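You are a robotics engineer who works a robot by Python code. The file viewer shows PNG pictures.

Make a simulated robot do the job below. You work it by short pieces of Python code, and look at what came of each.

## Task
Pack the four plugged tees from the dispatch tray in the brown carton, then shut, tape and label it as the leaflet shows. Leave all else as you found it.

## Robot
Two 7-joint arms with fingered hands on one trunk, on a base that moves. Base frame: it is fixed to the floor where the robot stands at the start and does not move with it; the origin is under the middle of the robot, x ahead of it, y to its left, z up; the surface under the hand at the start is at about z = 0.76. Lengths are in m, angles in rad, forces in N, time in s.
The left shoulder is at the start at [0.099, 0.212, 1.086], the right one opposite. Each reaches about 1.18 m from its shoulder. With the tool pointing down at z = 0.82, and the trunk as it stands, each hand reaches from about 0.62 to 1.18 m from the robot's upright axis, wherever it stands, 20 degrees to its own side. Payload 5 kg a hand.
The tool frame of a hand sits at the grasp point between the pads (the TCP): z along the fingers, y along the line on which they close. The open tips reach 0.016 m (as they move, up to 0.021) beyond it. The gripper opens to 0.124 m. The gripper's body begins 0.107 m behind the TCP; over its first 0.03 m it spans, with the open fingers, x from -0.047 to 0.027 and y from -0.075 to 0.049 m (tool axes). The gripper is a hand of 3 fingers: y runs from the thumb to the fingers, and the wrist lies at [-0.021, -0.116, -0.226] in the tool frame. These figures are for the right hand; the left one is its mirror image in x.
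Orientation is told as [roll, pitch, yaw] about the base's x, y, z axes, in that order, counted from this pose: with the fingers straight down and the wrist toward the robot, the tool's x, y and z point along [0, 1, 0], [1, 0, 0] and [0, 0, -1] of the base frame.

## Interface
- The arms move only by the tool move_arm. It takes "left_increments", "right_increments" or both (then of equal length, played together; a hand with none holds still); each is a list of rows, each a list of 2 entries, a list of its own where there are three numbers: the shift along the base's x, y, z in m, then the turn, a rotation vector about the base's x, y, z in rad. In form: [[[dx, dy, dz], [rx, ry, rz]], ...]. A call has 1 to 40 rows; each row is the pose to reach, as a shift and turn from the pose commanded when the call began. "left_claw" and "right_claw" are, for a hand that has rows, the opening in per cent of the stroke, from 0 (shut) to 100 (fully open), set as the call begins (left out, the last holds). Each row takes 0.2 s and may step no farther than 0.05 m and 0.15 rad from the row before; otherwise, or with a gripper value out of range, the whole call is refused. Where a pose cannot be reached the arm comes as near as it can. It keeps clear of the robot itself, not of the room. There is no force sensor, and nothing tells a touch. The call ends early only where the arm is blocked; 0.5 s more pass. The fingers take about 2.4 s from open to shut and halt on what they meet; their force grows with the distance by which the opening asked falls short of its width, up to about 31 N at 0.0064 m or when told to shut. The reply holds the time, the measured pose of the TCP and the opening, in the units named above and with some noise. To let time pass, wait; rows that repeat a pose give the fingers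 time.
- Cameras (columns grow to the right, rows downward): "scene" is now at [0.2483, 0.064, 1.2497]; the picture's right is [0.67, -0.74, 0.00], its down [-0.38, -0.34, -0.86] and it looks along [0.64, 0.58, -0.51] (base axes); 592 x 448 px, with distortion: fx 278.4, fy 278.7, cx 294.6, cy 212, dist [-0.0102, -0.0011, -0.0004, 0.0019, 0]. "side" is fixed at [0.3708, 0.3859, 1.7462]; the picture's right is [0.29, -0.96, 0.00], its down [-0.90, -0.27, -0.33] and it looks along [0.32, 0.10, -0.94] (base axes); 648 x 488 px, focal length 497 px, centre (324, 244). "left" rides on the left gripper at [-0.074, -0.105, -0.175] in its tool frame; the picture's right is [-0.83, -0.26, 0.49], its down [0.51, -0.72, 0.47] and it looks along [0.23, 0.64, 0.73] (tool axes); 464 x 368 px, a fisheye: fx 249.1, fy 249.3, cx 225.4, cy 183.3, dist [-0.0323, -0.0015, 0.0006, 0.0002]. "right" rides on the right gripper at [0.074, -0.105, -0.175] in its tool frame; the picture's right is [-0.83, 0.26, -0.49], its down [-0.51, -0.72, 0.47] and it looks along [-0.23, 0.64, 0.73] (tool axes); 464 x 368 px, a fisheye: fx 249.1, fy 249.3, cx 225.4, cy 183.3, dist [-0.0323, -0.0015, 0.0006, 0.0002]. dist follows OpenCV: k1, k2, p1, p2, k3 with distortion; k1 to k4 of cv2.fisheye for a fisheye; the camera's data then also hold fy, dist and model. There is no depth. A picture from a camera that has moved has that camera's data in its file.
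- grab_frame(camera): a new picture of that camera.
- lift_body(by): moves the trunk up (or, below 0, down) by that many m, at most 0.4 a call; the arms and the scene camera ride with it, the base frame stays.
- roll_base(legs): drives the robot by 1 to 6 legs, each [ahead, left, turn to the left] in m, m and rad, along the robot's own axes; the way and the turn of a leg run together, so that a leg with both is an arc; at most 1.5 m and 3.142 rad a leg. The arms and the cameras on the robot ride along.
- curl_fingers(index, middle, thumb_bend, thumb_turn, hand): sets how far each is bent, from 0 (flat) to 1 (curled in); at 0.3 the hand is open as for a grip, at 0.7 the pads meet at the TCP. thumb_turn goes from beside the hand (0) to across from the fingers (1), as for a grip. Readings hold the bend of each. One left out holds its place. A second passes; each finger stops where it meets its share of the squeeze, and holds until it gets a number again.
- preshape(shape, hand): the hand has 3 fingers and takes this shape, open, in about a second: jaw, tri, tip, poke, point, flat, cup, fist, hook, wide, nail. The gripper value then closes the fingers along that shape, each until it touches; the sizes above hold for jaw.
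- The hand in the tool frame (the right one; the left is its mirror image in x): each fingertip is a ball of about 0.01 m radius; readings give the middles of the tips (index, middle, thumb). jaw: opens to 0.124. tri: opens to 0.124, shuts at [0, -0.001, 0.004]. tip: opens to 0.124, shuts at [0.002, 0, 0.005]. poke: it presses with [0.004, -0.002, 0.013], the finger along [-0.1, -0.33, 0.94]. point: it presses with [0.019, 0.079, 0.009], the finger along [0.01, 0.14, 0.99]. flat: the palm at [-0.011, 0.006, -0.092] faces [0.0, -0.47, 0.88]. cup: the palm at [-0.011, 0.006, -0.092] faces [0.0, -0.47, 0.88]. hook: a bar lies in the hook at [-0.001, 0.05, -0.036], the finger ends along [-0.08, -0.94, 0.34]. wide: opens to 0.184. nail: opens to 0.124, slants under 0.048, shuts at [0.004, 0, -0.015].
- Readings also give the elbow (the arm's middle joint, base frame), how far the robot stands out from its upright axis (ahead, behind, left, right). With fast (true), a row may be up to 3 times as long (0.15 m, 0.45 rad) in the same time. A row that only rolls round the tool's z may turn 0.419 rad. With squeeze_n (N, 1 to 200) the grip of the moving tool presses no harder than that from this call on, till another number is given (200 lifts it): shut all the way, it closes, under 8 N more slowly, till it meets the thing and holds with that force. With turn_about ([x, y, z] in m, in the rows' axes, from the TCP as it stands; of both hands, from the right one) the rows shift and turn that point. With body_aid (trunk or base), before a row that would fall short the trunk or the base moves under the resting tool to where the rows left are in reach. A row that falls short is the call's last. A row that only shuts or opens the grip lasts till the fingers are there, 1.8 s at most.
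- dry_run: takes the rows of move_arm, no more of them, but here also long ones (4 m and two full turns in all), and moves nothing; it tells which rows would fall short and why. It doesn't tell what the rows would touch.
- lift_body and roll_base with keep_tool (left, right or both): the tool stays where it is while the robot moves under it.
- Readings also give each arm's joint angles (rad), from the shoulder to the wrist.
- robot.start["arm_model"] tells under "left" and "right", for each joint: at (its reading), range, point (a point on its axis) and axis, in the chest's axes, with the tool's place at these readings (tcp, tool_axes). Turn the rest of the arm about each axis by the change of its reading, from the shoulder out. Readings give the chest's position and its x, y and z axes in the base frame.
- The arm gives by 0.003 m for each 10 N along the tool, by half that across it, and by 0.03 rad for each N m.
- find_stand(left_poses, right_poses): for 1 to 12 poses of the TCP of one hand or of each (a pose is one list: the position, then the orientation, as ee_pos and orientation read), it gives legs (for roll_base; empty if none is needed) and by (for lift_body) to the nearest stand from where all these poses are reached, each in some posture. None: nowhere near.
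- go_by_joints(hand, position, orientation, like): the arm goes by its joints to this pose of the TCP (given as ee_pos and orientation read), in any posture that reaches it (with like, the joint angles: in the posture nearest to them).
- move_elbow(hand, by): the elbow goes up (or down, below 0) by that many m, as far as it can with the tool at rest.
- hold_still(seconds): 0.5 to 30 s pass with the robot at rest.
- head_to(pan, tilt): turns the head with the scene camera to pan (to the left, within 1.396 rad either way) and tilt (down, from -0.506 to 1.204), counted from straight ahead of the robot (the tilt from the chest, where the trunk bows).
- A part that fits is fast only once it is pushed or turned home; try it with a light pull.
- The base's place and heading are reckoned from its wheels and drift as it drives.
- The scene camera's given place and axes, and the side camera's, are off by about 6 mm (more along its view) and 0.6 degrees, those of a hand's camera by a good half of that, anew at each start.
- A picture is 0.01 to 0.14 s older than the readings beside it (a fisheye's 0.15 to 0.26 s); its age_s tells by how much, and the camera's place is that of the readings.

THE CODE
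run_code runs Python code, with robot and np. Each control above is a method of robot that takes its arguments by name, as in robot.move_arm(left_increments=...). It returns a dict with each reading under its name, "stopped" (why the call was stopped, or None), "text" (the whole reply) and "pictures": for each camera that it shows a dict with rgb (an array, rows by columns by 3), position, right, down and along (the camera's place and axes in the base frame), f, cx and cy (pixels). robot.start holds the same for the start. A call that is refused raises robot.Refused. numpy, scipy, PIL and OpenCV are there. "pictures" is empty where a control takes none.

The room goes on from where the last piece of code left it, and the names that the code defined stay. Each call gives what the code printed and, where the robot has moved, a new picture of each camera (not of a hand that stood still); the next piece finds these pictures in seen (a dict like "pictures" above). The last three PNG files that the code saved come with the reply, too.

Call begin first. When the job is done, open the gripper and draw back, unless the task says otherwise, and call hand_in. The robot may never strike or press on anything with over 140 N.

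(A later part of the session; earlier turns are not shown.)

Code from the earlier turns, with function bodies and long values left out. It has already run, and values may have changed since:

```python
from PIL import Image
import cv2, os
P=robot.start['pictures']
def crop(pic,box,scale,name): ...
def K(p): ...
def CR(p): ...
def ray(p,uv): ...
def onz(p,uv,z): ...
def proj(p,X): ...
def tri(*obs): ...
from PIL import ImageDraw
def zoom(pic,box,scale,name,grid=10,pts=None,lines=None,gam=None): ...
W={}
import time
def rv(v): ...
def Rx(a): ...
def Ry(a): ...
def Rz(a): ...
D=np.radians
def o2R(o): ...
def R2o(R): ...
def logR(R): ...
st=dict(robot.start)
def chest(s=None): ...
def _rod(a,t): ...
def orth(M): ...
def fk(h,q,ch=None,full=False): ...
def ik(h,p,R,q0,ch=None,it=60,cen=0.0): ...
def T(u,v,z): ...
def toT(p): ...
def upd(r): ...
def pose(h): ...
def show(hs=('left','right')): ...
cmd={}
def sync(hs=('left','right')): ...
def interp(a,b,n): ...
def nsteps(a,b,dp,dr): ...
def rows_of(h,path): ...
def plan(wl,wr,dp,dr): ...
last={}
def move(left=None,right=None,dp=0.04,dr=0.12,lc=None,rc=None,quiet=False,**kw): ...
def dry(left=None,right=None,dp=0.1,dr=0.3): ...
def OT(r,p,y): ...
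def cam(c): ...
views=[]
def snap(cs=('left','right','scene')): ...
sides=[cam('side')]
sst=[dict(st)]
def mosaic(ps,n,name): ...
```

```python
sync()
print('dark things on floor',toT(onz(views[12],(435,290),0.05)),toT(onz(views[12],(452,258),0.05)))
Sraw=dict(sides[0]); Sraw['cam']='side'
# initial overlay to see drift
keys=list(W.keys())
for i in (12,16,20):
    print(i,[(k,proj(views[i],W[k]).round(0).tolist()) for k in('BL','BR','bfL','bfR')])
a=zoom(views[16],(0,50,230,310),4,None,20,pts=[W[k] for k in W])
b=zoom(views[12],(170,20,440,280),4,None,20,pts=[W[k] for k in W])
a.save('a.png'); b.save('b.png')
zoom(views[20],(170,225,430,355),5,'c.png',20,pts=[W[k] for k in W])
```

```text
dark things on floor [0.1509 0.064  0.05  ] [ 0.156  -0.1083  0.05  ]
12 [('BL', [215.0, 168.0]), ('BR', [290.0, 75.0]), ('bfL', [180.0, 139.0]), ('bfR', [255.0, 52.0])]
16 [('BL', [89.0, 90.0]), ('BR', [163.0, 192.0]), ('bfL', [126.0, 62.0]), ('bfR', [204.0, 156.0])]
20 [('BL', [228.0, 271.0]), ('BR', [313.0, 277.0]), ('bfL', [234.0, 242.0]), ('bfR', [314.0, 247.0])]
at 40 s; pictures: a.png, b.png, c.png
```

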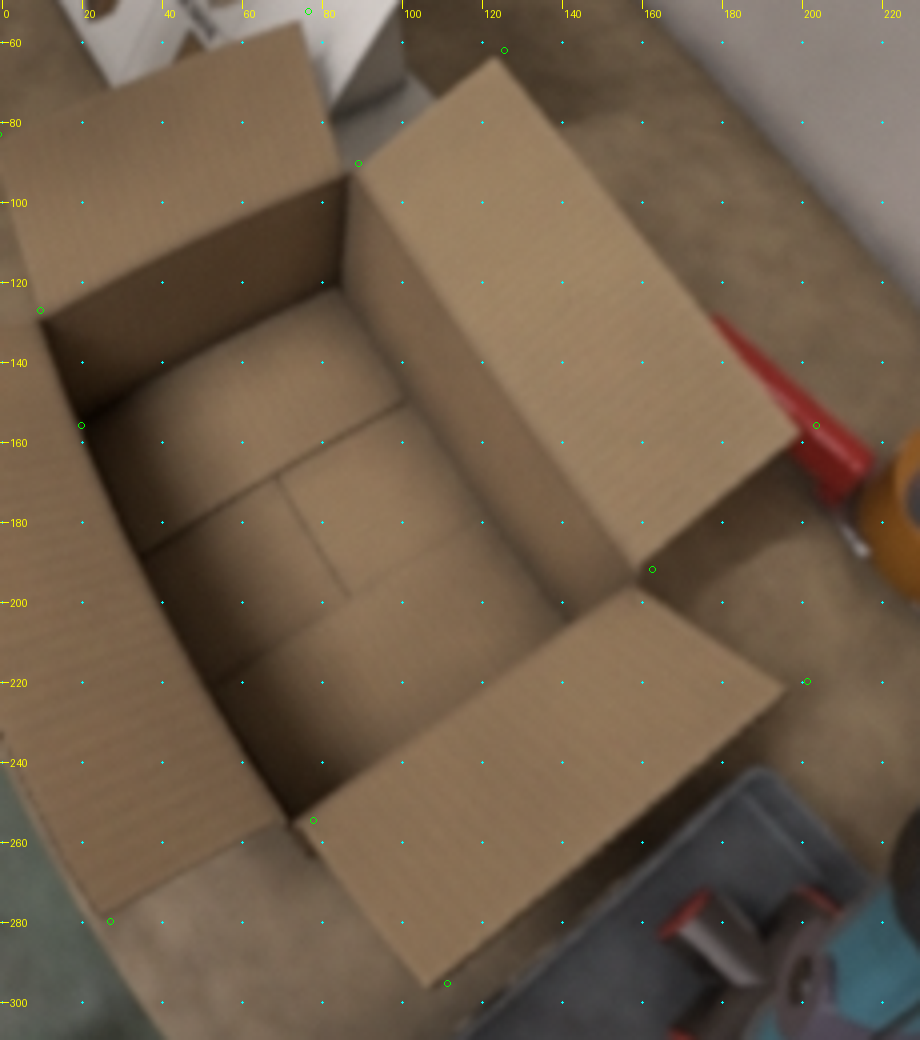

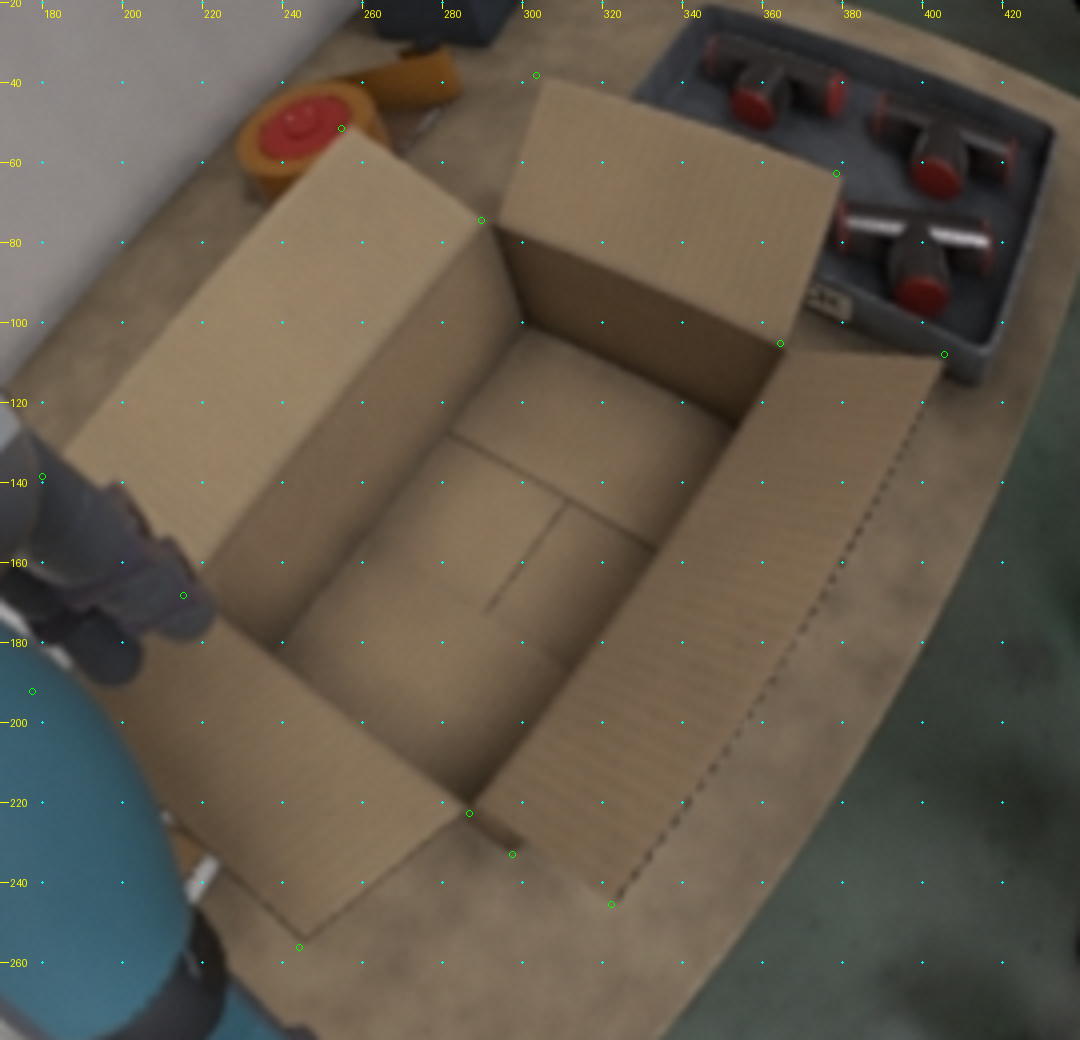

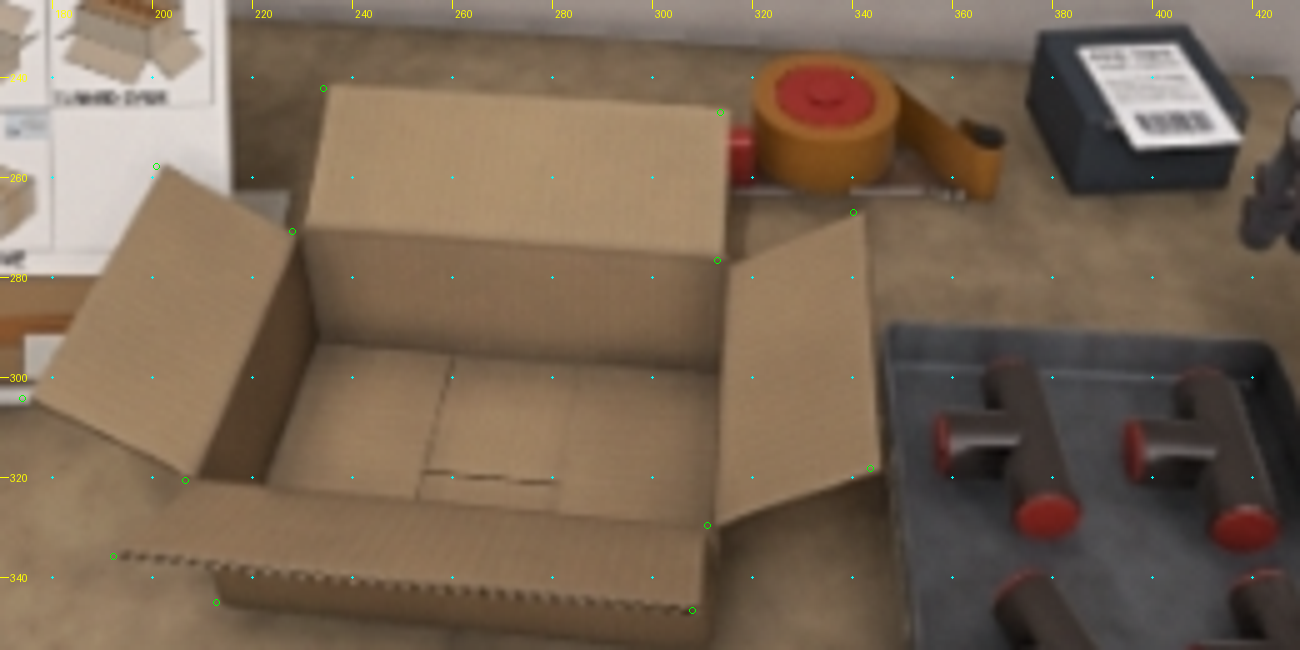

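```python
from scipy.optimize import least_squares
CAL={c:np.zeros(6) for c in('left','right','scene','side')}
def fix(p,c=None,par=None):
    c=c or p['cam']; x=CAL[c] if par is None else par
    raw=p.get('raw',p); M=CR(raw); q=dict(p); q['raw']=raw; q['cam']=c
    q['position']=raw['position']+M.T@x[:3]
    M2=rv(x[3:]).T@M; q['right'],q['down'],q['along']=M2
    return q
def ortho(p,o,e1,e2,n1,n2,res):
    a,b=np.meshgrid((np.arange(n1)-(n1-1)/2)*res,(np.arange(n2)-(n2-1)/2)*res)
    X=o+a.reshape(-1,1)*e1+b.reshape(-1,1)*e2
    uv=proj(p,X).astype(np.float32).reshape(n2,n1,2)
    return cv2.remap(p['rgb'],uv[...,0],uv[...,1],cv2.INTER_CUBIC,borderValue=0),uv
eu,ev,ez=T(1,0,0),T(0,1,0),np.array([0,0,1.])
# leaflet plane
lc=[tri((Sraw,a),(views[20],b))[0] for a,b in [((18.5,125.5),(78,209.5)),((265.5,89.5),(214,208)),((89,256.5),(81.5,306))]]
print([toT(x) for x in lc])
l1=(lc[1]-lc[0]); l2=(lc[2]-lc[0]); 
e1=l1/np.linalg.norm(l1); e2=l2-e1*(l2@e1); e2/=np.linalg.norm(e2)
patches=[]
for a in np.linspace(0.1,0.9,7):
    for b in np.linspace(0.12,0.85,5): patches.append((lc[0]+a*l1+b*l2,e1,e2,'leaf'))
for u in np.arange(0.66,1.27,0.05):
    for v in np.arange(-0.42,0.74,0.06): patches.append((T(u,v,0.76),-ev,-eu,'tab'))
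for u,v in [(1.18,-0.305),(1.125,-0.32)]: patches.append((T(u,v,0.825),-ev,-eu,'lab'))
def prep(im):
    g=im.astype(np.float32).mean(2); g=np.log(g+10)
    return cv2.GaussianBlur(g,(0,0),1.2)-cv2.GaussianBlur(g,(0,0),7)
def match(vs,ref,srch=10):
    obs=[]; res=0.0015; n=41
    for j,(o,a,b,kind) in enumerate(patches):
        im,uv=ortho(ref,o,a,b,n+20,n+20,res); t=prep(im)[10:-10,10:-10]
        if kind=='tab':
            c=im[8:-8,8:-8].astype(float)
            if c.mean(2).std()>7 or not(1.1<c[...,0].mean()/c[...,2].mean()<1.7): continue
        loc=[]
        for i,p in enumerate(vs):
            if np.dot(o-p['position'],p['along'])<0.1: continue
            c0=proj(p,o); H,Wd=p['rgb'].shape[:2]
            if not(15<c0[0]<Wd-15 and 15<c0[1]<H-15): continue
            im2,uv2=ortho(p,o,a,b,n+20+2*srch,n+20+2*srch,res); s=prep(im2)[10:-10,10:-10]
            m=cv2.matchTemplate(s,t,cv2.TM_CCOEFF_NORMED); y,x=np.unravel_index(m.argmax(),m.shape)
            if m.max()<0.72 or min(x,y)==0 or max(x,y)==2*srch: continue
            dx=0.5*(m[y,x-1]-m[y,x+1])/(m[y,x-1]-2*m[y,x]+m[y,x+1]); dy=0.5*(m[y-1,x]-m[y+1,x])/(m[y-1,x]-2*m[y,x]+m[y+1,x])
            loc.append((i,proj(p,o+a*(x+dx-srch)*res+b*(y+dy-srch)*res)))
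        if len(loc)>=2: obs.append((j,proj(ref,o),loc))
    return obs
use=[v for i,v in enumerate(views) if v['cam']!='scene' or i in(2,5,8,11)]
S0=dict(P['side']); S0['cam']='side'
Sm=dict(S0); Sm['rgb']=np.median(np.array([s['rgb'] for s in sides]+[P['side']['rgb']]),0).astype(np.uint8)
obs=match(use,Sm)
from collections import Counter
print(len(obs),Counter(patches[o[0]][3] for o in obs),Counter((i,use[i]['cam']) for o in obs for i,_ in o[2]))
```

```text
[array([0.9715, 0.7236, 1.0275]), array([1.0243, 0.3102, 1.0241]), array([0.8235, 0.7059, 0.7685])]
74 Counter({'tab': 37, 'leaf': 35, 'lab': 2}) Counter({(5, 'scene'): 60, (11, 'scene'): 58, (8, 'scene'): 55, (2, 'scene'): 51, (14, 'left'): 34, (0, 'left'): 33, (3, 'left'): 32, (6, 'left'): 28, (9, 'left'): 28, (12, 'left'): 23, (15, 'right'): 23, (16, 'left'): 15, (1, 'right'): 15, (10, 'right'): 14, (4, 'right'): 10, (7, 'right'): 9, (13, 'right'): 8, (17, 'right'): 8})
at 40 s; pictures: none, as the robot has not moved
```

```python
man=[ # side, [(view, uv)]
 ((304,133.5),[(16,(123.5,63.7)),(20,(235.3,241.8))]),
 ((435.5,128.5),[(16,(199,157.5)),(20,(315.3,246.5)),(12,(256,51.5))]),
 ((482.5,164.5),[(16,(196,221.5)),(20,(342,266.8)),(12,(305.5,39.5))]),
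 ((496.5,251.5),[(16,(106,296.5)),(20,(345.8,319)),(12,(380,63.5))]),
 ((262,173.5),[(16,(74.5,54.5)),(20,(202.3,257.3))]),
 ((262.5,262),[(20,(175.8,304.3)),(12,(245.5,254.5))]),
 ((310,305),[(20,(193,335.7)),(12,(323.5,244.5))]),
 ((459,297.5),[(16,(25.5,279)),(20,(309,347)),(12,(406,109.5))]),
 ((449.5,93),[(7,(160.3,229)),(4,(137.5,231)),(20,(334.5,243.3))]),
 ((503.5,105.5),[(7,(169.3,321)),(4,(162,300)),(20,(366.3,251.3))]),
]
tracks=[]
for j,uv,loc in obs: tracks.append(dict(kind=patches[j][3],o=[(Sm,uv)]+[(use[i],q) for i,q in loc]))
for uv,loc in man: tracks.append(dict(kind='man',o=[(Sm,np.array(uv))]+[(views[i],np.array(q)) for i,q in loc]))
cams=['left','right','scene','side']
allv={id(p):p for t in tracks for p,_ in t['o']}
idx={k:[] for k in allv}
for ti,t in enumerate(tracks):
    for p,uv in t['o']: idx[id(p)].append((ti,uv))
X0=np.array([tri(*t['o'])[0] for t in tracks])
for i,t in enumerate(tracks):
    if t['kind']=='tab': X0[i]=onz(Sm,t['o'][0][1],0.76)
tabi=[i for i,t in enumerate(tracks) if t['kind']=='tab']
sig=np.r_[[.003]*3,[.005]*3,[.003]*3,[.005]*3,[.005]*3,[.008]*3,[.01]*3,[.015]*3]
def resid(x):
    X=x[25:].reshape(-1,3); out=[]
    for k,p in allv.items():
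        ci=cams.index(p['cam']); q=fix(p,par=x[6*ci:6*ci+6])
        ti=[a for a,_ in idx[k]]; uv=np.array([b for _,b in idx[k]])
        w=0.5 if p['cam']=='scene' else 1
        out.append(w*(np.atleast_2d(proj(q,X[ti]))-uv).ravel()/0.4)
    out.append(x[:24]/sig); out.append((X[tabi,2]-x[24])/0.0005)
    return np.concatenate(out)
t0=time.time()
sol=least_squares(resid,np.r_[np.zeros(24),0.76,X0.ravel()],loss='soft_l1',x_scale=0.01,max_nfev=40)
print(time.time()-t0,sol.cost,np.median(np.abs(sol.fun))*0.4)
for i,c in enumerate(cams): CAL[c]=sol.x[6*i:6*i+6]; print(c,CAL[c])
ZT=sol.x[24]; print('table z',ZT)
XS=sol.x[25:].reshape(-1,3)
for t,X in zip(tracks,XS):
    if t['kind'] in('man','lab'): print(toT(X),[np.linalg.norm(proj(fix(p),X)-uv).round(1) for p,uv in t['o']])
```

```text
12.408387660980225 216.98422891362065 0.09873923157162068
left [-0.0023  0.001  -0.0045 -0.0075  0.004  -0.0035]
right [ 0.003   0.0003 -0.0029 -0.0009  0.001   0.0013]
scene [-0.0006 -0.      0.005  -0.007  -0.0054  0.003 ]
side [ 0.003  -0.0052 -0.0018 -0.0105 -0.0048  0.0035]
table z 0.7594957339557682
[ 1.161  -0.2936  0.8346] [np.float64(0.2), np.float64(0.1), np.float64(0.2), np.float64(0.4), np.float64(0.3), np.float64(0.4), np.float64(0.4), np.float64(0.3), np.float64(0.5)]
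[ 1.107  -0.3096  0.8336] [np.float64(0.6), np.float64(0.5), np.float64(0.4), np.float64(0.3), np.float64(0.3), np.float64(0.2), np.float64(0.2), np.float64(0.1), np.float64(0.4)]
[0.9959 0.2503 0.9143] [np.float64(0.1), np.float64(0.1), np.float64(0.6)]
[ 0.9937 -0.003   0.9128] [np.float64(0.3), np.float64(0.1), np.float64(0.2), np.float64(1.4)]
[ 0.9136 -0.0822  0.9086] [np.float64(0.7), np.float64(0.1), np.float64(0.5), np.float64(0.5)]
[ 0.7392 -0.0806  0.9116] [np.float64(0.4), np.float64(0.6), np.float64(0.6), np.float64(0.4)]
[0.9181 0.3326 0.9079] [np.float64(0.0), np.float64(0.1), np.float64(0.4)]
[0.7444 0.3341 0.9077] [np.float64(0.1), np.float64(0.5), np.float64(0.1)]
[0.662  0.2535 0.9131] [np.float64(0.3), np.float64(0.3), np.float64(0.2)]
[ 0.6603 -0.0015  0.9132] [np.float64(0.2), np.float64(0.2), np.float64(0.8), np.float64(0.5)]
[ 1.1422 -0.0731  0.816 ] [np.float64(0.8), np.float64(0.2), np.float64(0.5), np.float64(0.4)]
[ 1.1026 -0.1865  0.816 ] [np.float64(0.5), np.float64(0.3), np.float64(0.4), np.float64(0.7)]
at 40 s; pictures: none, as the robot has not moved
```

```python
def cam(c):
    p=robot.grab_frame(camera=c)['pictures'][c]; p['cam']=c; p=fix(p); last[c]=p; return p
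def sn(c):
    p=dict(seen[c]); p['cam']=c; return fix(p)
V=[fix(v) for v in views]; SF=fix(Sm)
def plane(p,o,a,b,ar,br,res,name=None,grid=0.02,pts=None,la='',lb='',gam=None):
    # picture's right = a (value ar[0]..ar[1]), down = b (br[0]..br[1]); points are o + s*a + t*b
    n1=int(abs(ar[1]-ar[0])/res); n2=int(abs(br[1]-br[0])/res)
    s,t=np.meshgrid(np.linspace(ar[0],ar[1],n1),np.linspace(br[0],br[1],n2))
    uv=proj(p,o+s.reshape(-1,1)*a+t.reshape(-1,1)*b).astype(np.float32).reshape(n2,n1,2)
    A=cv2.remap(p['rgb'],uv[...,0],uv[...,1],cv2.INTER_CUBIC,borderValue=0)
    if gam: A=(255*(A/255.)**gam).astype(np.uint8)
    im=Image.fromarray(A); d=ImageDraw.Draw(im)
    f=lambda s,t:((s-ar[0])/(ar[1]-ar[0])*(n1-1),(t-br[0])/(br[1]-br[0])*(n2-1))
    if grid:
        sa=np.arange(np.ceil(min(ar)/grid),np.floor(max(ar)/grid)+1)*grid; sb=np.arange(np.ceil(min(br)/grid),np.floor(max(br)/grid)+1)*grid
        for s in sa:
            x=f(s,0)[0]; d.text((x-12,2),'%d'%round(s*1000),fill=(255,255,0))
            for t in sb:
                x,y=f(s,t); d.ellipse([x-1,y-1,x+1,y+1],fill=(0,255,255))
        for t in sb: d.text((2,f(0,t)[1]-5),'%d'%round(t*1000),fill=(255,255,0))
    if pts is not None:
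        for s,t in pts:
            x,y=f(s,t); d.ellipse([x-3,y-3,x+3,y+3],outline=(0,255,0))
    if name: im.save(name)
    return im
def top(p,z,ur,vr,res,name=None,grid=0.02,**k): return plane(p,np.array([0,0,z]),ev,eu,(max(vr),min(vr)),(max(ur),min(ur)),res,name,grid,**k)
mosaic([top(V[7],0.815,(1.06,1.21),(0.13,-0.23),0.0003),top(V[7],0.762,(1.06,1.21),(0.13,-0.23),0.0003)],1,'a.png')
mosaic([top(V[10],0.815,(1.06,1.21),(0.13,-0.23),0.0003),top(V[4],0.805,(1.06,1.21),(0.13,-0.23),0.0003)],1,'b.png')
mosaic([top(SF,0.782,(0.64,0.97),(-0.1,-0.38),0.0004),top(V[19],0.782,(0.64,0.97),(-0.1,-0.38),0.0004)],2,'c.png')
```

```text
at 40 s; pictures: a.png, b.png, c.png
```

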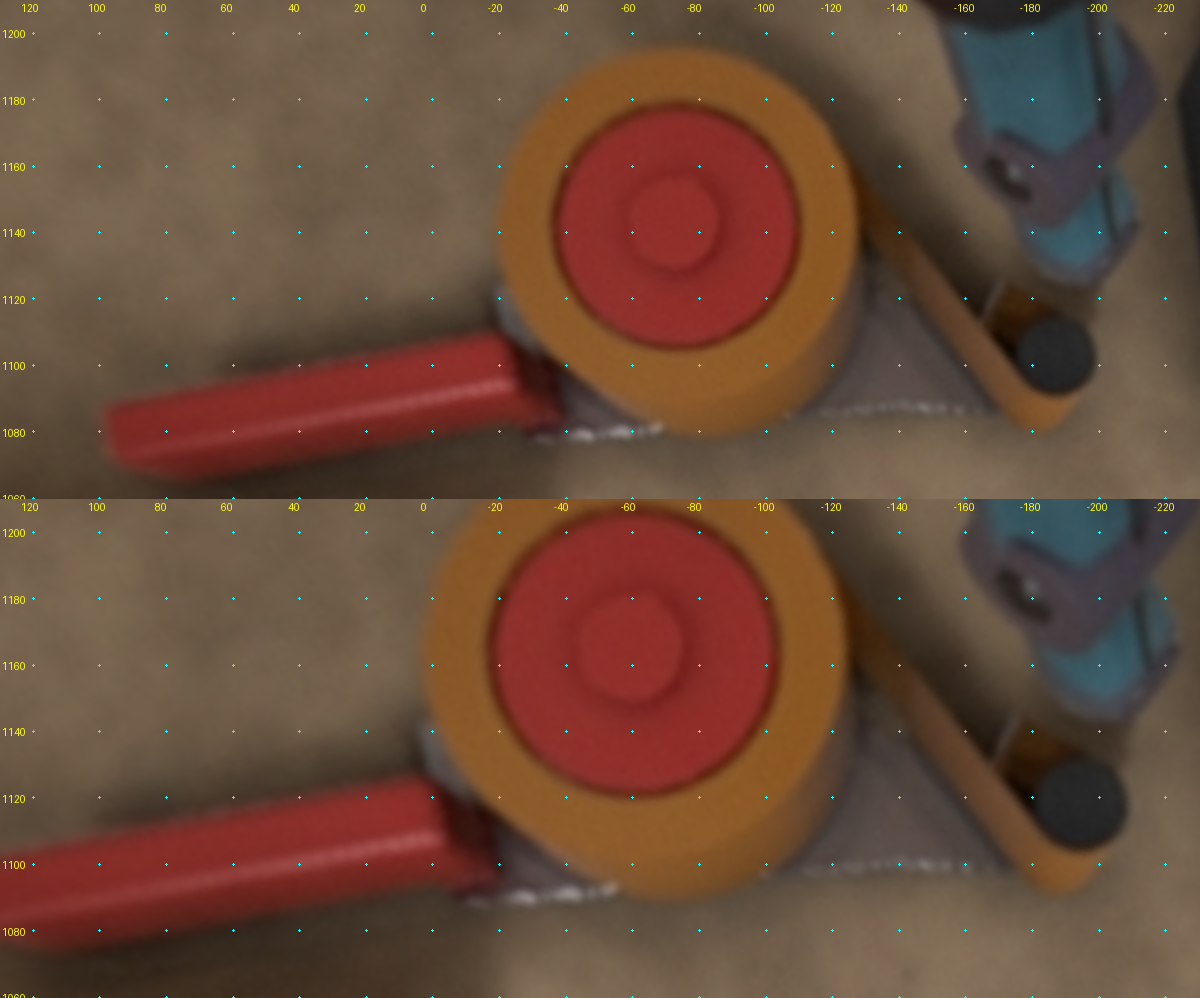

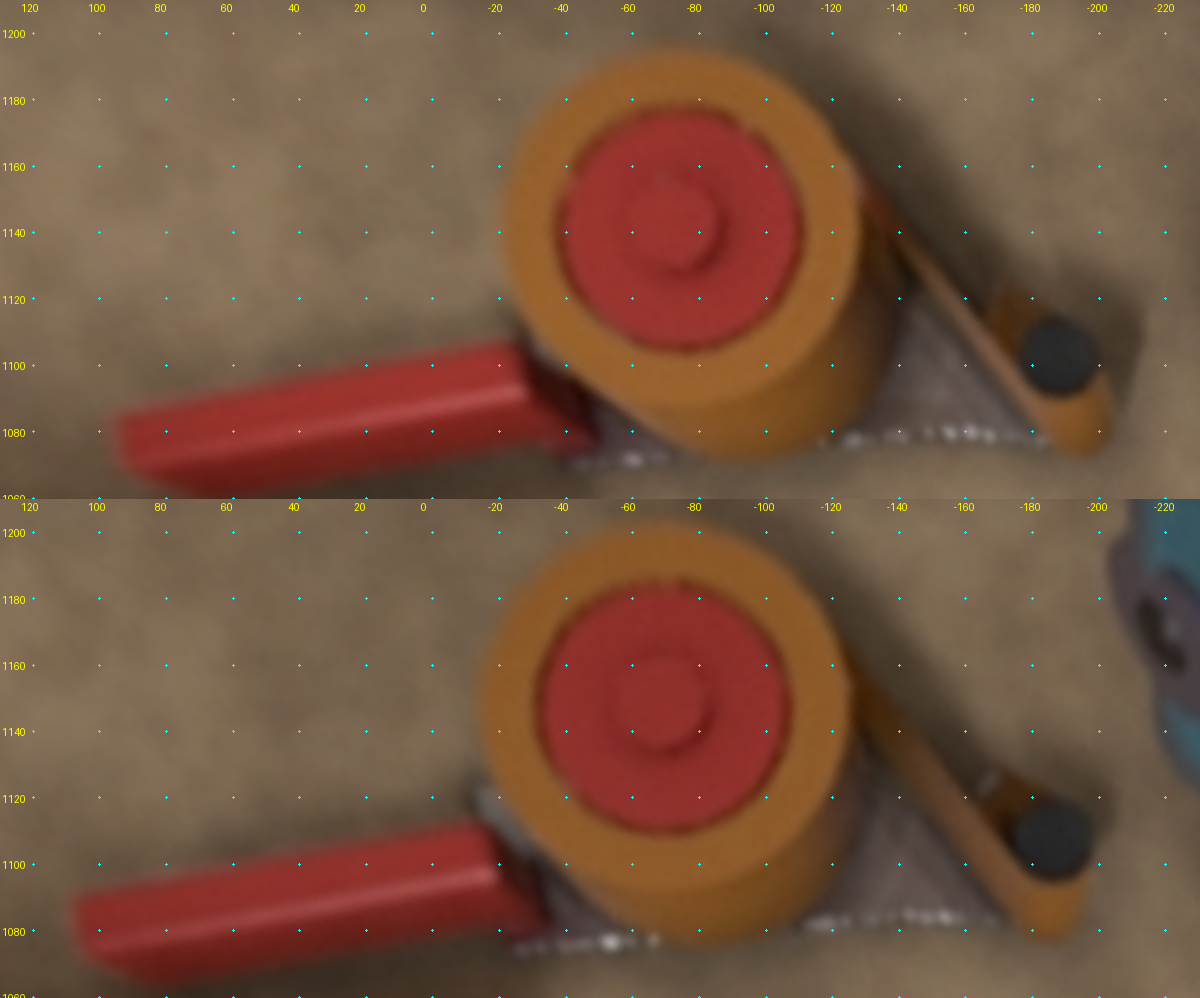

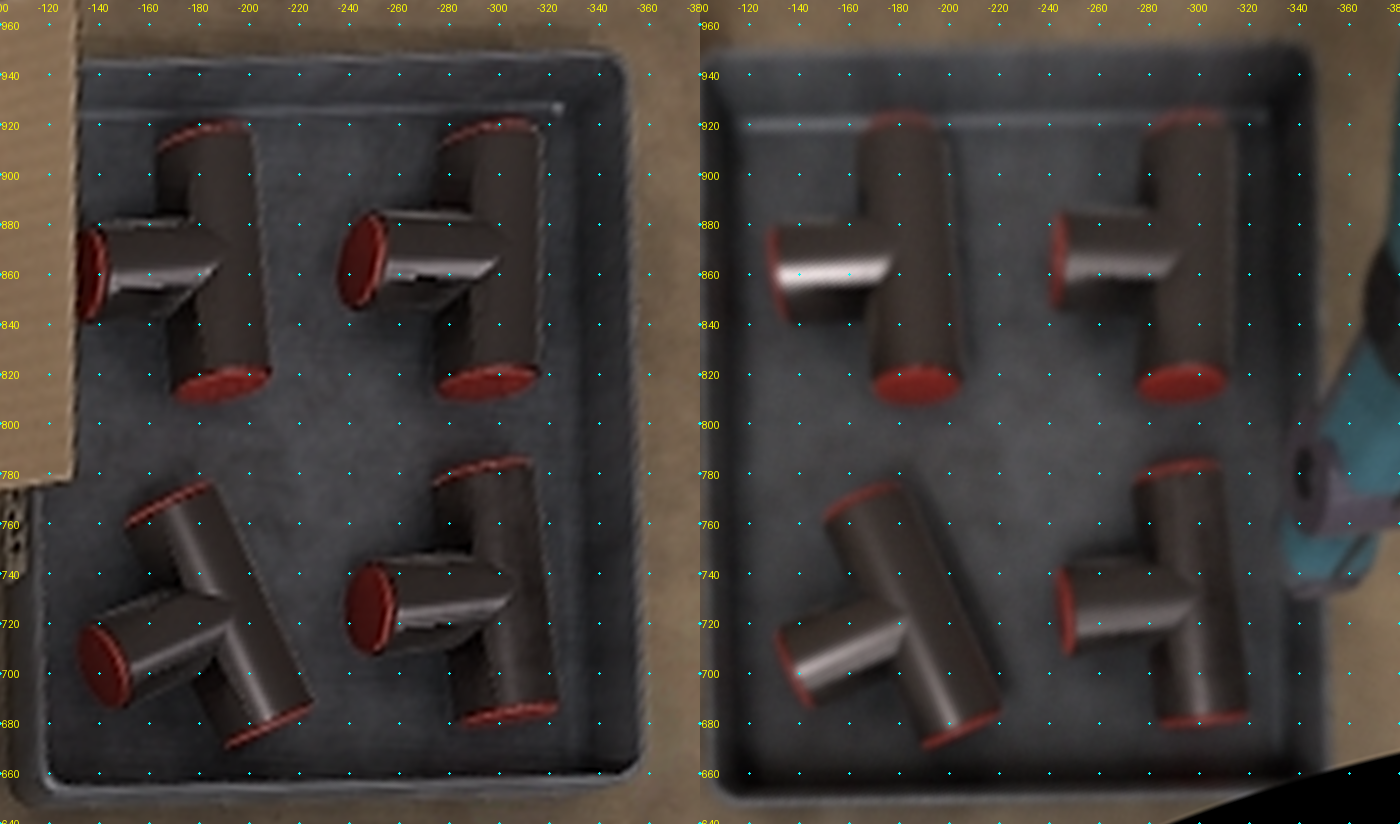

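```python
STD=('left_','right_','chest','trunk','robot x','stands','head','time')
def extra(r): return [l for l in r['text'].split('\n') if l and not l.startswith(STD)]
def move(left=None,right=None,dp=0.04,dr=0.12,lc=None,rc=None,quiet=False,rep=0,**kw):
    if isinstance(left,tuple): left=[left]
    if isinstance(right,tuple): right=[right]
    paths=plan(left,right,dp,dr)
    for h in paths: paths[h]+=[paths[h][-1]]*rep
    N=len(list(paths.values())[0]); ok=True
    for i in range(0,N,40):
        a={h+'_increments':rows_of(h,p[i:i+40]) for h,p in paths.items()}
        if lc is not None: a['left_claw']=lc
        if rc is not None: a['right_claw']=rc
        r=upd(robot.move_arm(**a,**kw))
        for c,p in r['pictures'].items(): p['cam']=c; last[c]=fix(p)
        for h,p in paths.items(): cmd[h]=p[i:i+40][-1]
        err={h:(np.linalg.norm(pose(h)[0]-cmd[h][0]),np.linalg.norm(logR(pose(h)[1]@cmd[h][1].T))) for h in paths}
        if extra(r): print('  note:',extra(r))
        if r['stopped'] or extra(r) or any(e[0]>0.015 or e[1]>0.12 for e in err.values()):
            print('!!STOP',r['stopped'],err)
            if r['stopped'] or extra(r): sync(list(paths))
            ok=False; break
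    if not quiet:
        show(list(paths)); print('   err',{h:(toT(pose(h)[0]-cmd[h][0]).round(4).tolist(),toT(logR(pose(h)[1]@cmd[h][1].T)).round(3).tolist()) for h in paths})
    return ok
def grip(h,w,n=None,rep=0,quiet=True):
    kw={} if n is None else dict(squeeze_n=n)
    pc=float(np.clip(w/0.124*100,0,100))
    move(**{h:cmd[h],h[0]+'c':pc},quiet=quiet,rep=rep,**kw)
    print(h,'width',st[h+'_grip_width'],'bend',st[h+'_bend'],'tips',st[h+'_fingertips'])
def tips(h):
    p,R=pose(h); return [p+R@np.array(t) for t in st[h+'_fingertips']]
sync()
move((T(0.60,0.50,1.0),OT(0,-10,0)),(T(0.74,-0.17,0.95),OT(0,0,90)))
grip('right',0.08,rep=3)
c=cam('scene'); p,R=pose('right')
plane(c,p,R[:,1],R[:,2],(0.12,-0.18),(-0.26,0.04),0.0004,'a.png')
```

```text
note: ["left joints allow a turn about the tool's z of: [3.665, -1.745]", "right joints allow a turn about the tool's z of: [3.316, -2.618]"]
!!STOP None {'left': (np.float64(0.0034147706623221864), np.float64(0.0066531836918561245)), 'right': (np.float64(0.0037414816208898483), np.float64(0.0077579693758654845))}
left T [0.6013 0.5025 0.9981] o [ -0.3 -10.   -0.2] w 0.124 q [-0.43  1.05  0.87  2.3   1.02 -0.99  0.37] elb [0.025 0.629 1.12 ]
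right T [ 0.7437 -0.17    0.9494] o [-0.1 -0.1 90.4] w 0.1239 q [ 1.46  0.91 -1.13  1.83  1.74 -1.2  -0.82] elb [ 0.441 -0.583  1.137]
   err {'left': ([0.0, 0.0, 0.0], [0.0, 0.0, 0.0]), 'right': ([0.0, 0.0, 0.0], [0.0, 0.0, 0.0])}
  note: ["right joints allow a turn about the tool's z of: [3.316, -2.618]"]
!!STOP None {'right': (np.float64(0.0006164414002969243), np.float64(0.00412310546392718))}
right width 0.0816 bend [0.44, 0.44, 0.44, 0.99] tips [[0.0083, 0.0493, 0.0052], [-0.0147, 0.0503, 0.006], [0.0001, -0.0512, 0.0046]]
at 45 s; pictures: scene, right, left, side, a.png
```

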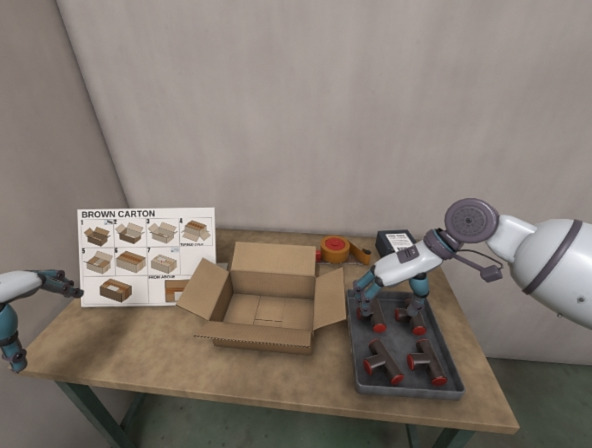

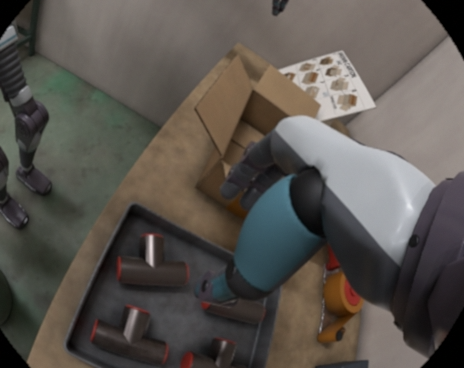

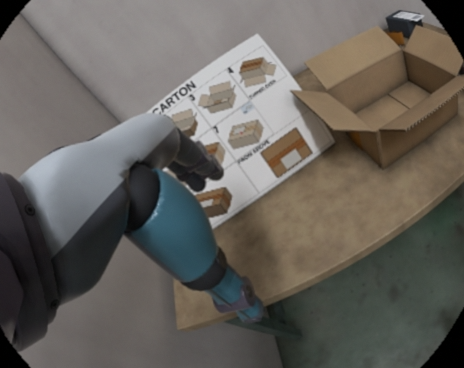

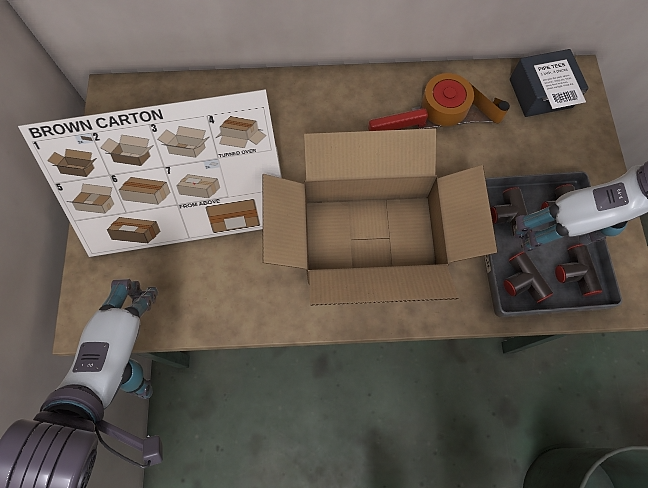

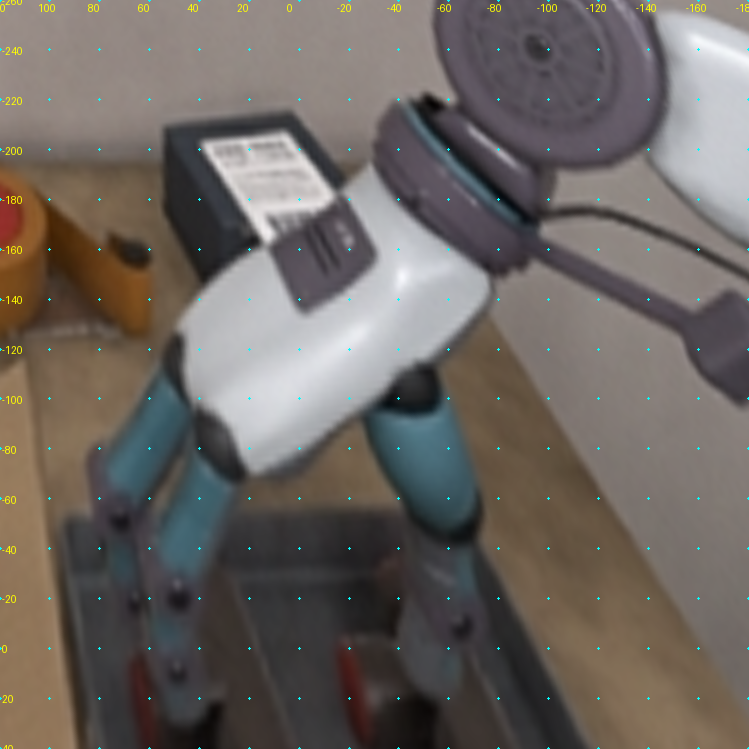

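```python
def extra(r): return [l for l in r['text'].split('\n') if l and not l.startswith(STD+('left joints allow','right joints allow'))]
RPARK=(T(0.62,-0.52,1.05),OT(0,-10,30))
move(right=[(T(0.72,-0.25,1.05),OT(0,0,70)),RPARK],quiet=True)
tees=dict(A=(0.866,-0.1845,3.9),B=(0.8675,-0.294,0),C=(0.723,-0.1865,23.4),D=(0.732,-0.297,5.5))
def teegrasp(t,z):
    u,v,a=t; off=0.033
    return (T(u-off*np.cos(D(a)),v-off*np.sin(D(a)),z),OT(0,0,-90+a))
wl=[(T(0.70,0.30,1.03),OT(0,0,-30)),(T(0.80,0.0,1.03),OT(0,0,-80)),teegrasp(tees['A'],0.98),teegrasp(tees['A'],0.85)]
dry(left=wl)
move(left=wl,lc=0.052/0.124*100,rep=2)
print(st['left_fingertips'],st['left_grip_width'])
s=cam('side'); c=cam('scene'); l=cam('left')
gp=teegrasp(tees['A'],0.785); 
zoom(s,(440,150,640,330),4,'a.png',None,pts=tips('left'))
zoom(c,(320,240,480,400),5,'b.png',None,pts=tips('left'))
```

```text
every row is in reach
left fingertips at the last pose, as now bent (base frame): [[0.868, 0.037, 0.847], [0.891, 0.047, 0.846], [0.818, 0.172, 0.849]]
left T [ 0.8335 -0.1849  0.851 ] o [  0.1   0.  -85.9] w 0.0516 q [ 1.25  0.15 -0.88  1.35  1.12 -1.32 -0.66] elb [0.538 0.237 0.989]
   err {'left': ([0.0004, 0.0019, 0.001], [0.0, -0.001, 0.004])}
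[[-0.0079, 0.0358, 0.0052], [0.0152, 0.0346, 0.0047], [0.0007, -0.0373, 0.0033]] 0.0516
at 56 s; pictures: scene, right, left, side, a.png, b.png
```

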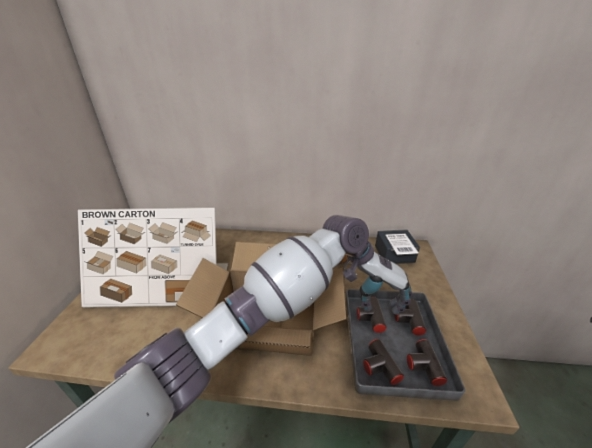

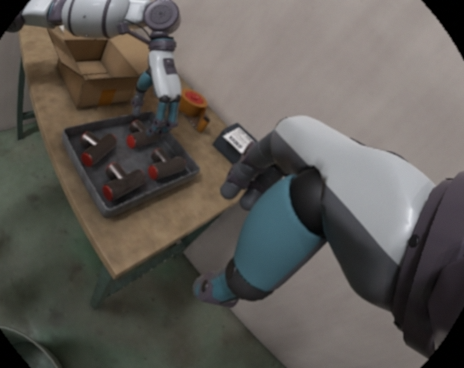

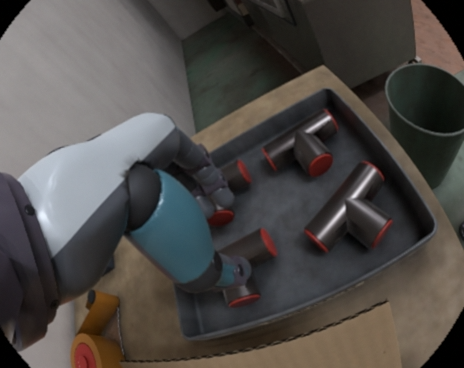

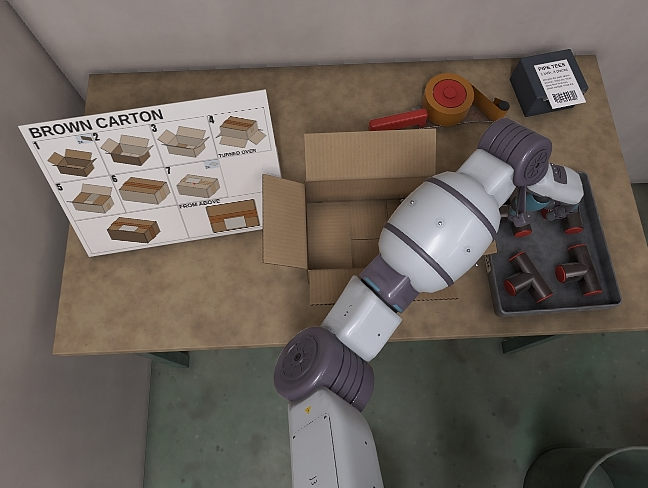

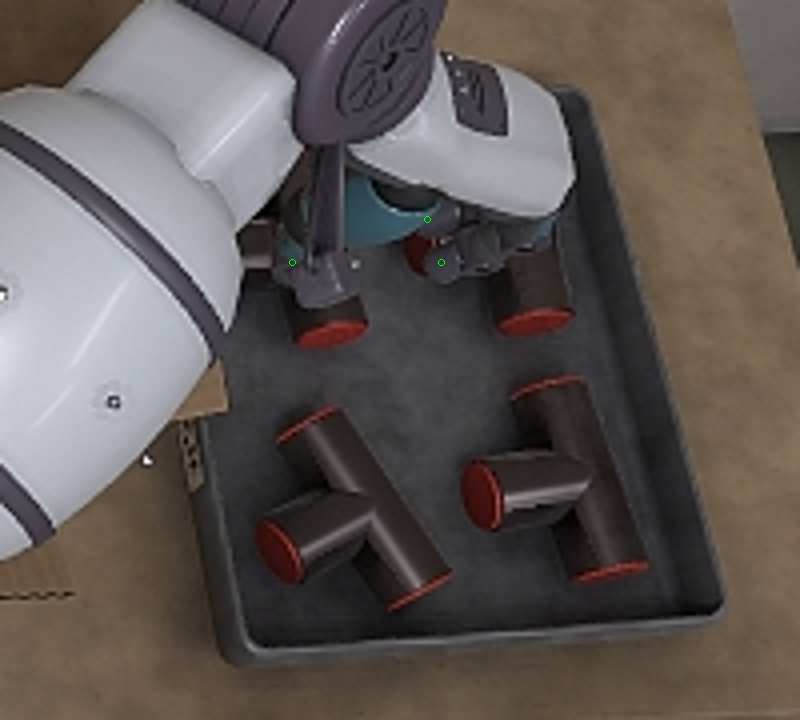

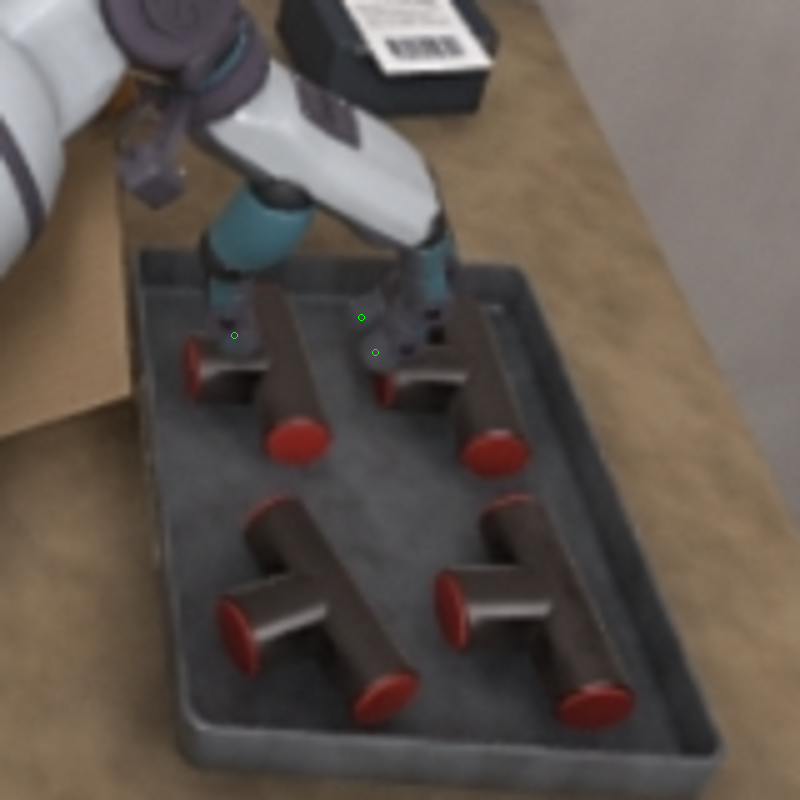

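```python
def armpts(h):
    p,R,ps,ax=fk(h,st[h+'_joint angles'],full=True); return ps
def forearm(h):
    ps=armpts(h); a=ps[4]; b=ps[5]
    print(h,'elbow',toT(ps[3]).round(3),'bulge',toT(a+(b-a)*0.35).round(3),'wrist',toT(b).round(3))
def elbow(h,by):
    r=upd(robot.move_elbow(hand=h,by=by)); print(r['stopped'],extra(r)); forearm(h)
forearm('left')
elbow('left',0.2)
move(left=teegrasp(tees['A'],0.82),dp=0.015)
forearm('left')
```

```text
left elbow [0.538 0.237 0.989] bulge [0.72  0.071 1.026] wrist [ 0.846 -0.069  1.076]
None []
left elbow [0.622 0.297 1.188] bulge [0.76  0.101 1.123] wrist [ 0.845 -0.069  1.075]
left T [ 0.832  -0.1876  0.823 ] o [  0.1   0.1 -86. ] w 0.0516 q [ 1.74  0.28 -1.73  1.32  1.76 -0.73 -0.6 ] elb [0.619 0.291 1.17 ]
   err {'left': ([-0.001, -0.0009, 0.003], [0.001, -0.001, 0.001])}
left elbow [0.619 0.291 1.17 ] bulge [0.758 0.097 1.099] wrist [ 0.844 -0.071  1.048]
at 59 s; pictures: scene, left, side
```

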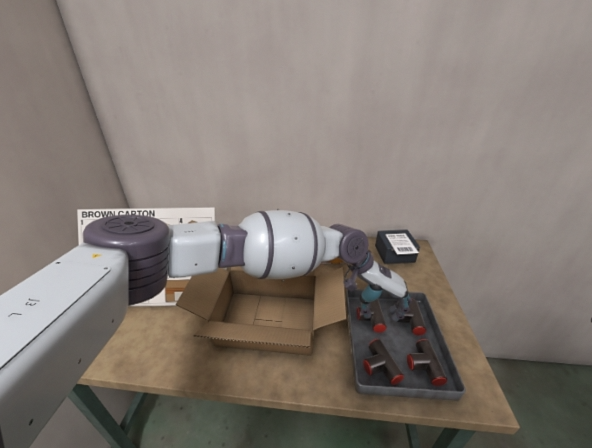

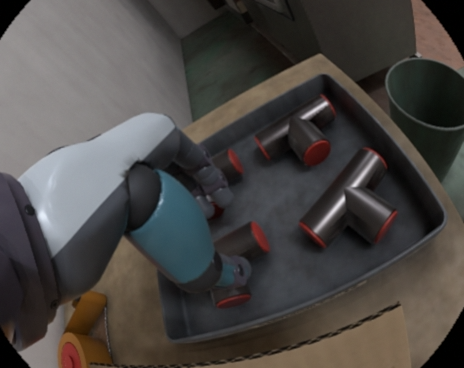

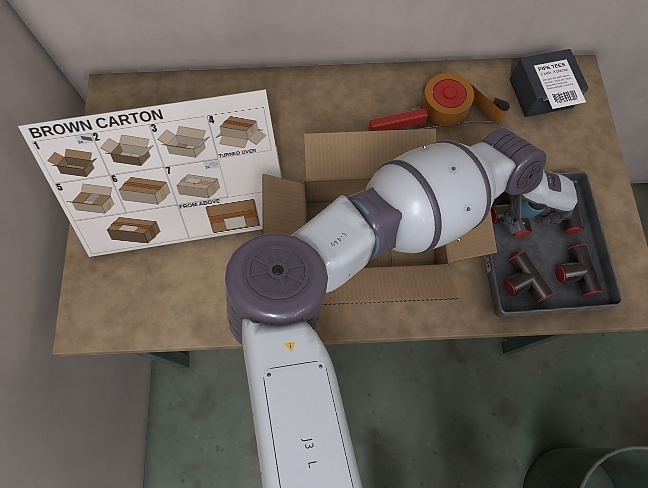

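```python
move(left=teegrasp(tees['A'],0.783),dp=0.012,rep=1)
grip('left',0,rep=2)
move(left=teegrasp(tees['A'],0.86),dp=0.015)
print(st['left_grip_width'])
zoom(cam('scene'),(320,240,480,400),5,'b.png',None)
```

```text
left T [ 0.8316 -0.1861  0.7854] o [  0.1  -0.1 -86. ] w 0.0516 q [ 1.69  0.26 -1.73  1.28  1.76 -0.71 -0.65] elb [0.612 0.283 1.147]
   err {'left': ([-0.0015, 0.0006, 0.0024], [-0.001, -0.001, 0.001])}
left width 0.0307 bend [0.6, 0.6, 0.6, 1.0] tips [[-0.0082, 0.0249, 0.0054], [0.0153, 0.0258, 0.0052], [-0.0002, -0.0261, 0.0034]]
left T [ 0.8319 -0.1854  0.862 ] o [ -0.1  -0.1 -85.9] w 0.0298 q [ 1.78  0.3  -1.72  1.37  1.77 -0.76 -0.57] elb [0.624 0.299 1.192]
   err {'left': ([-0.0012, 0.0013, 0.002], [-0.001, 0.002, 0.003])}
0.0298
at 64 s; pictures: scene, left, side, b.png
```

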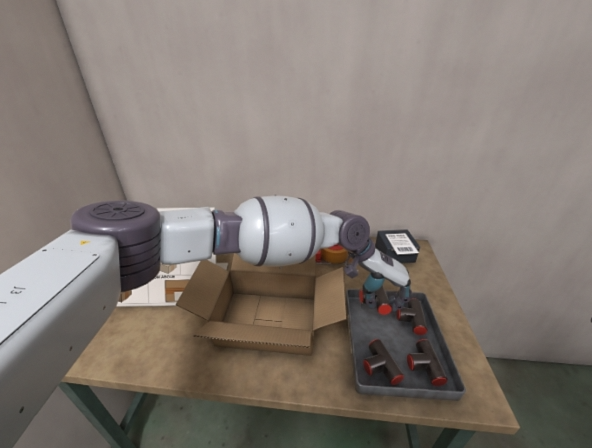

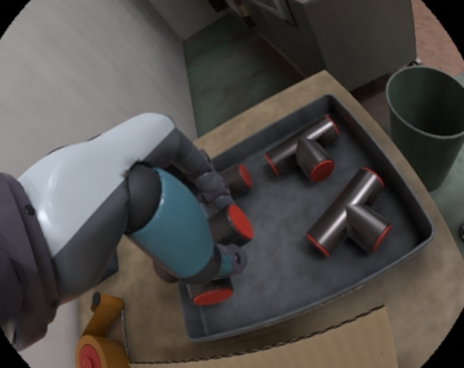

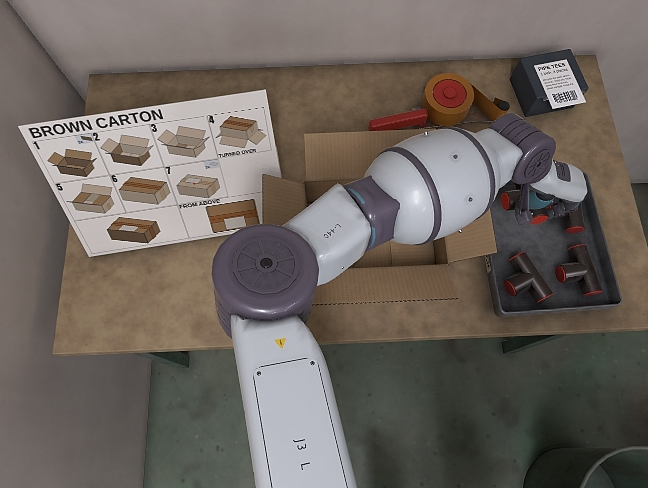

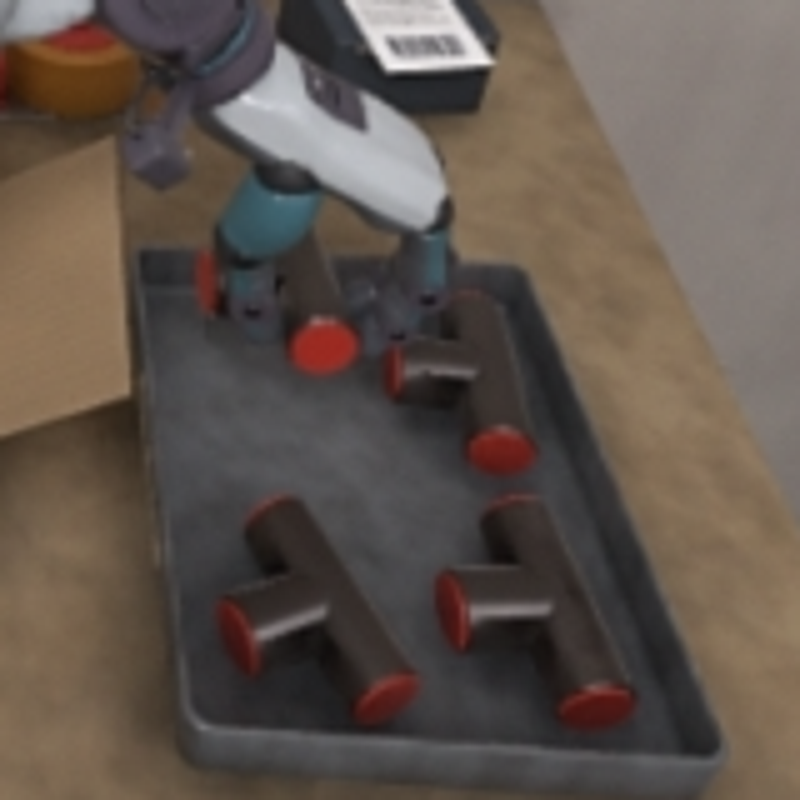

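```python
move(left=[teegrasp(tees['A'],0.97),(T(0.84,0.05,0.97),OT(0,0,-45)),(T(0.850,0.158,0.95),OT(0,0,0))],dp=0.03,dr=0.1)
forearm('left')
move(left=(T(0.852,0.158,0.83),OT(0,0,0)),dp=0.02)
forearm('left'); print(st['left_grip_width'])
zoom(cam('scene'),(170,200,360,360),5,'b.png',None)
```

```text
left T [0.8528 0.1581 0.951 ] o [ 0.  -0.3  0.2] w 0.0296 q [ 1.98  0.87 -1.82  1.93  0.84 -1.09  1.31] elb [0.5   0.539 1.281]
   err {'left': ([0.0028, 0.0001, 0.001], [0.0, -0.005, 0.003])}
left elbow [0.501 0.539 1.279] bulge [0.646 0.345 1.22 ] wrist [0.736 0.178 1.176]
left T [0.852  0.1587 0.8311] o [ 0.1 -0.4  0.1] w 0.0296 q [ 1.83  0.83 -1.88  1.84  0.66 -0.98  1.42] elb [0.51  0.521 1.226]
   err {'left': ([0.0, 0.0007, 0.0011], [0.002, -0.007, 0.001])}
left elbow [0.512 0.523 1.224] bulge [0.65  0.34  1.127] wrist [0.736 0.18  1.056]
0.0296
at 70 s; pictures: scene, left, side, b.png
```

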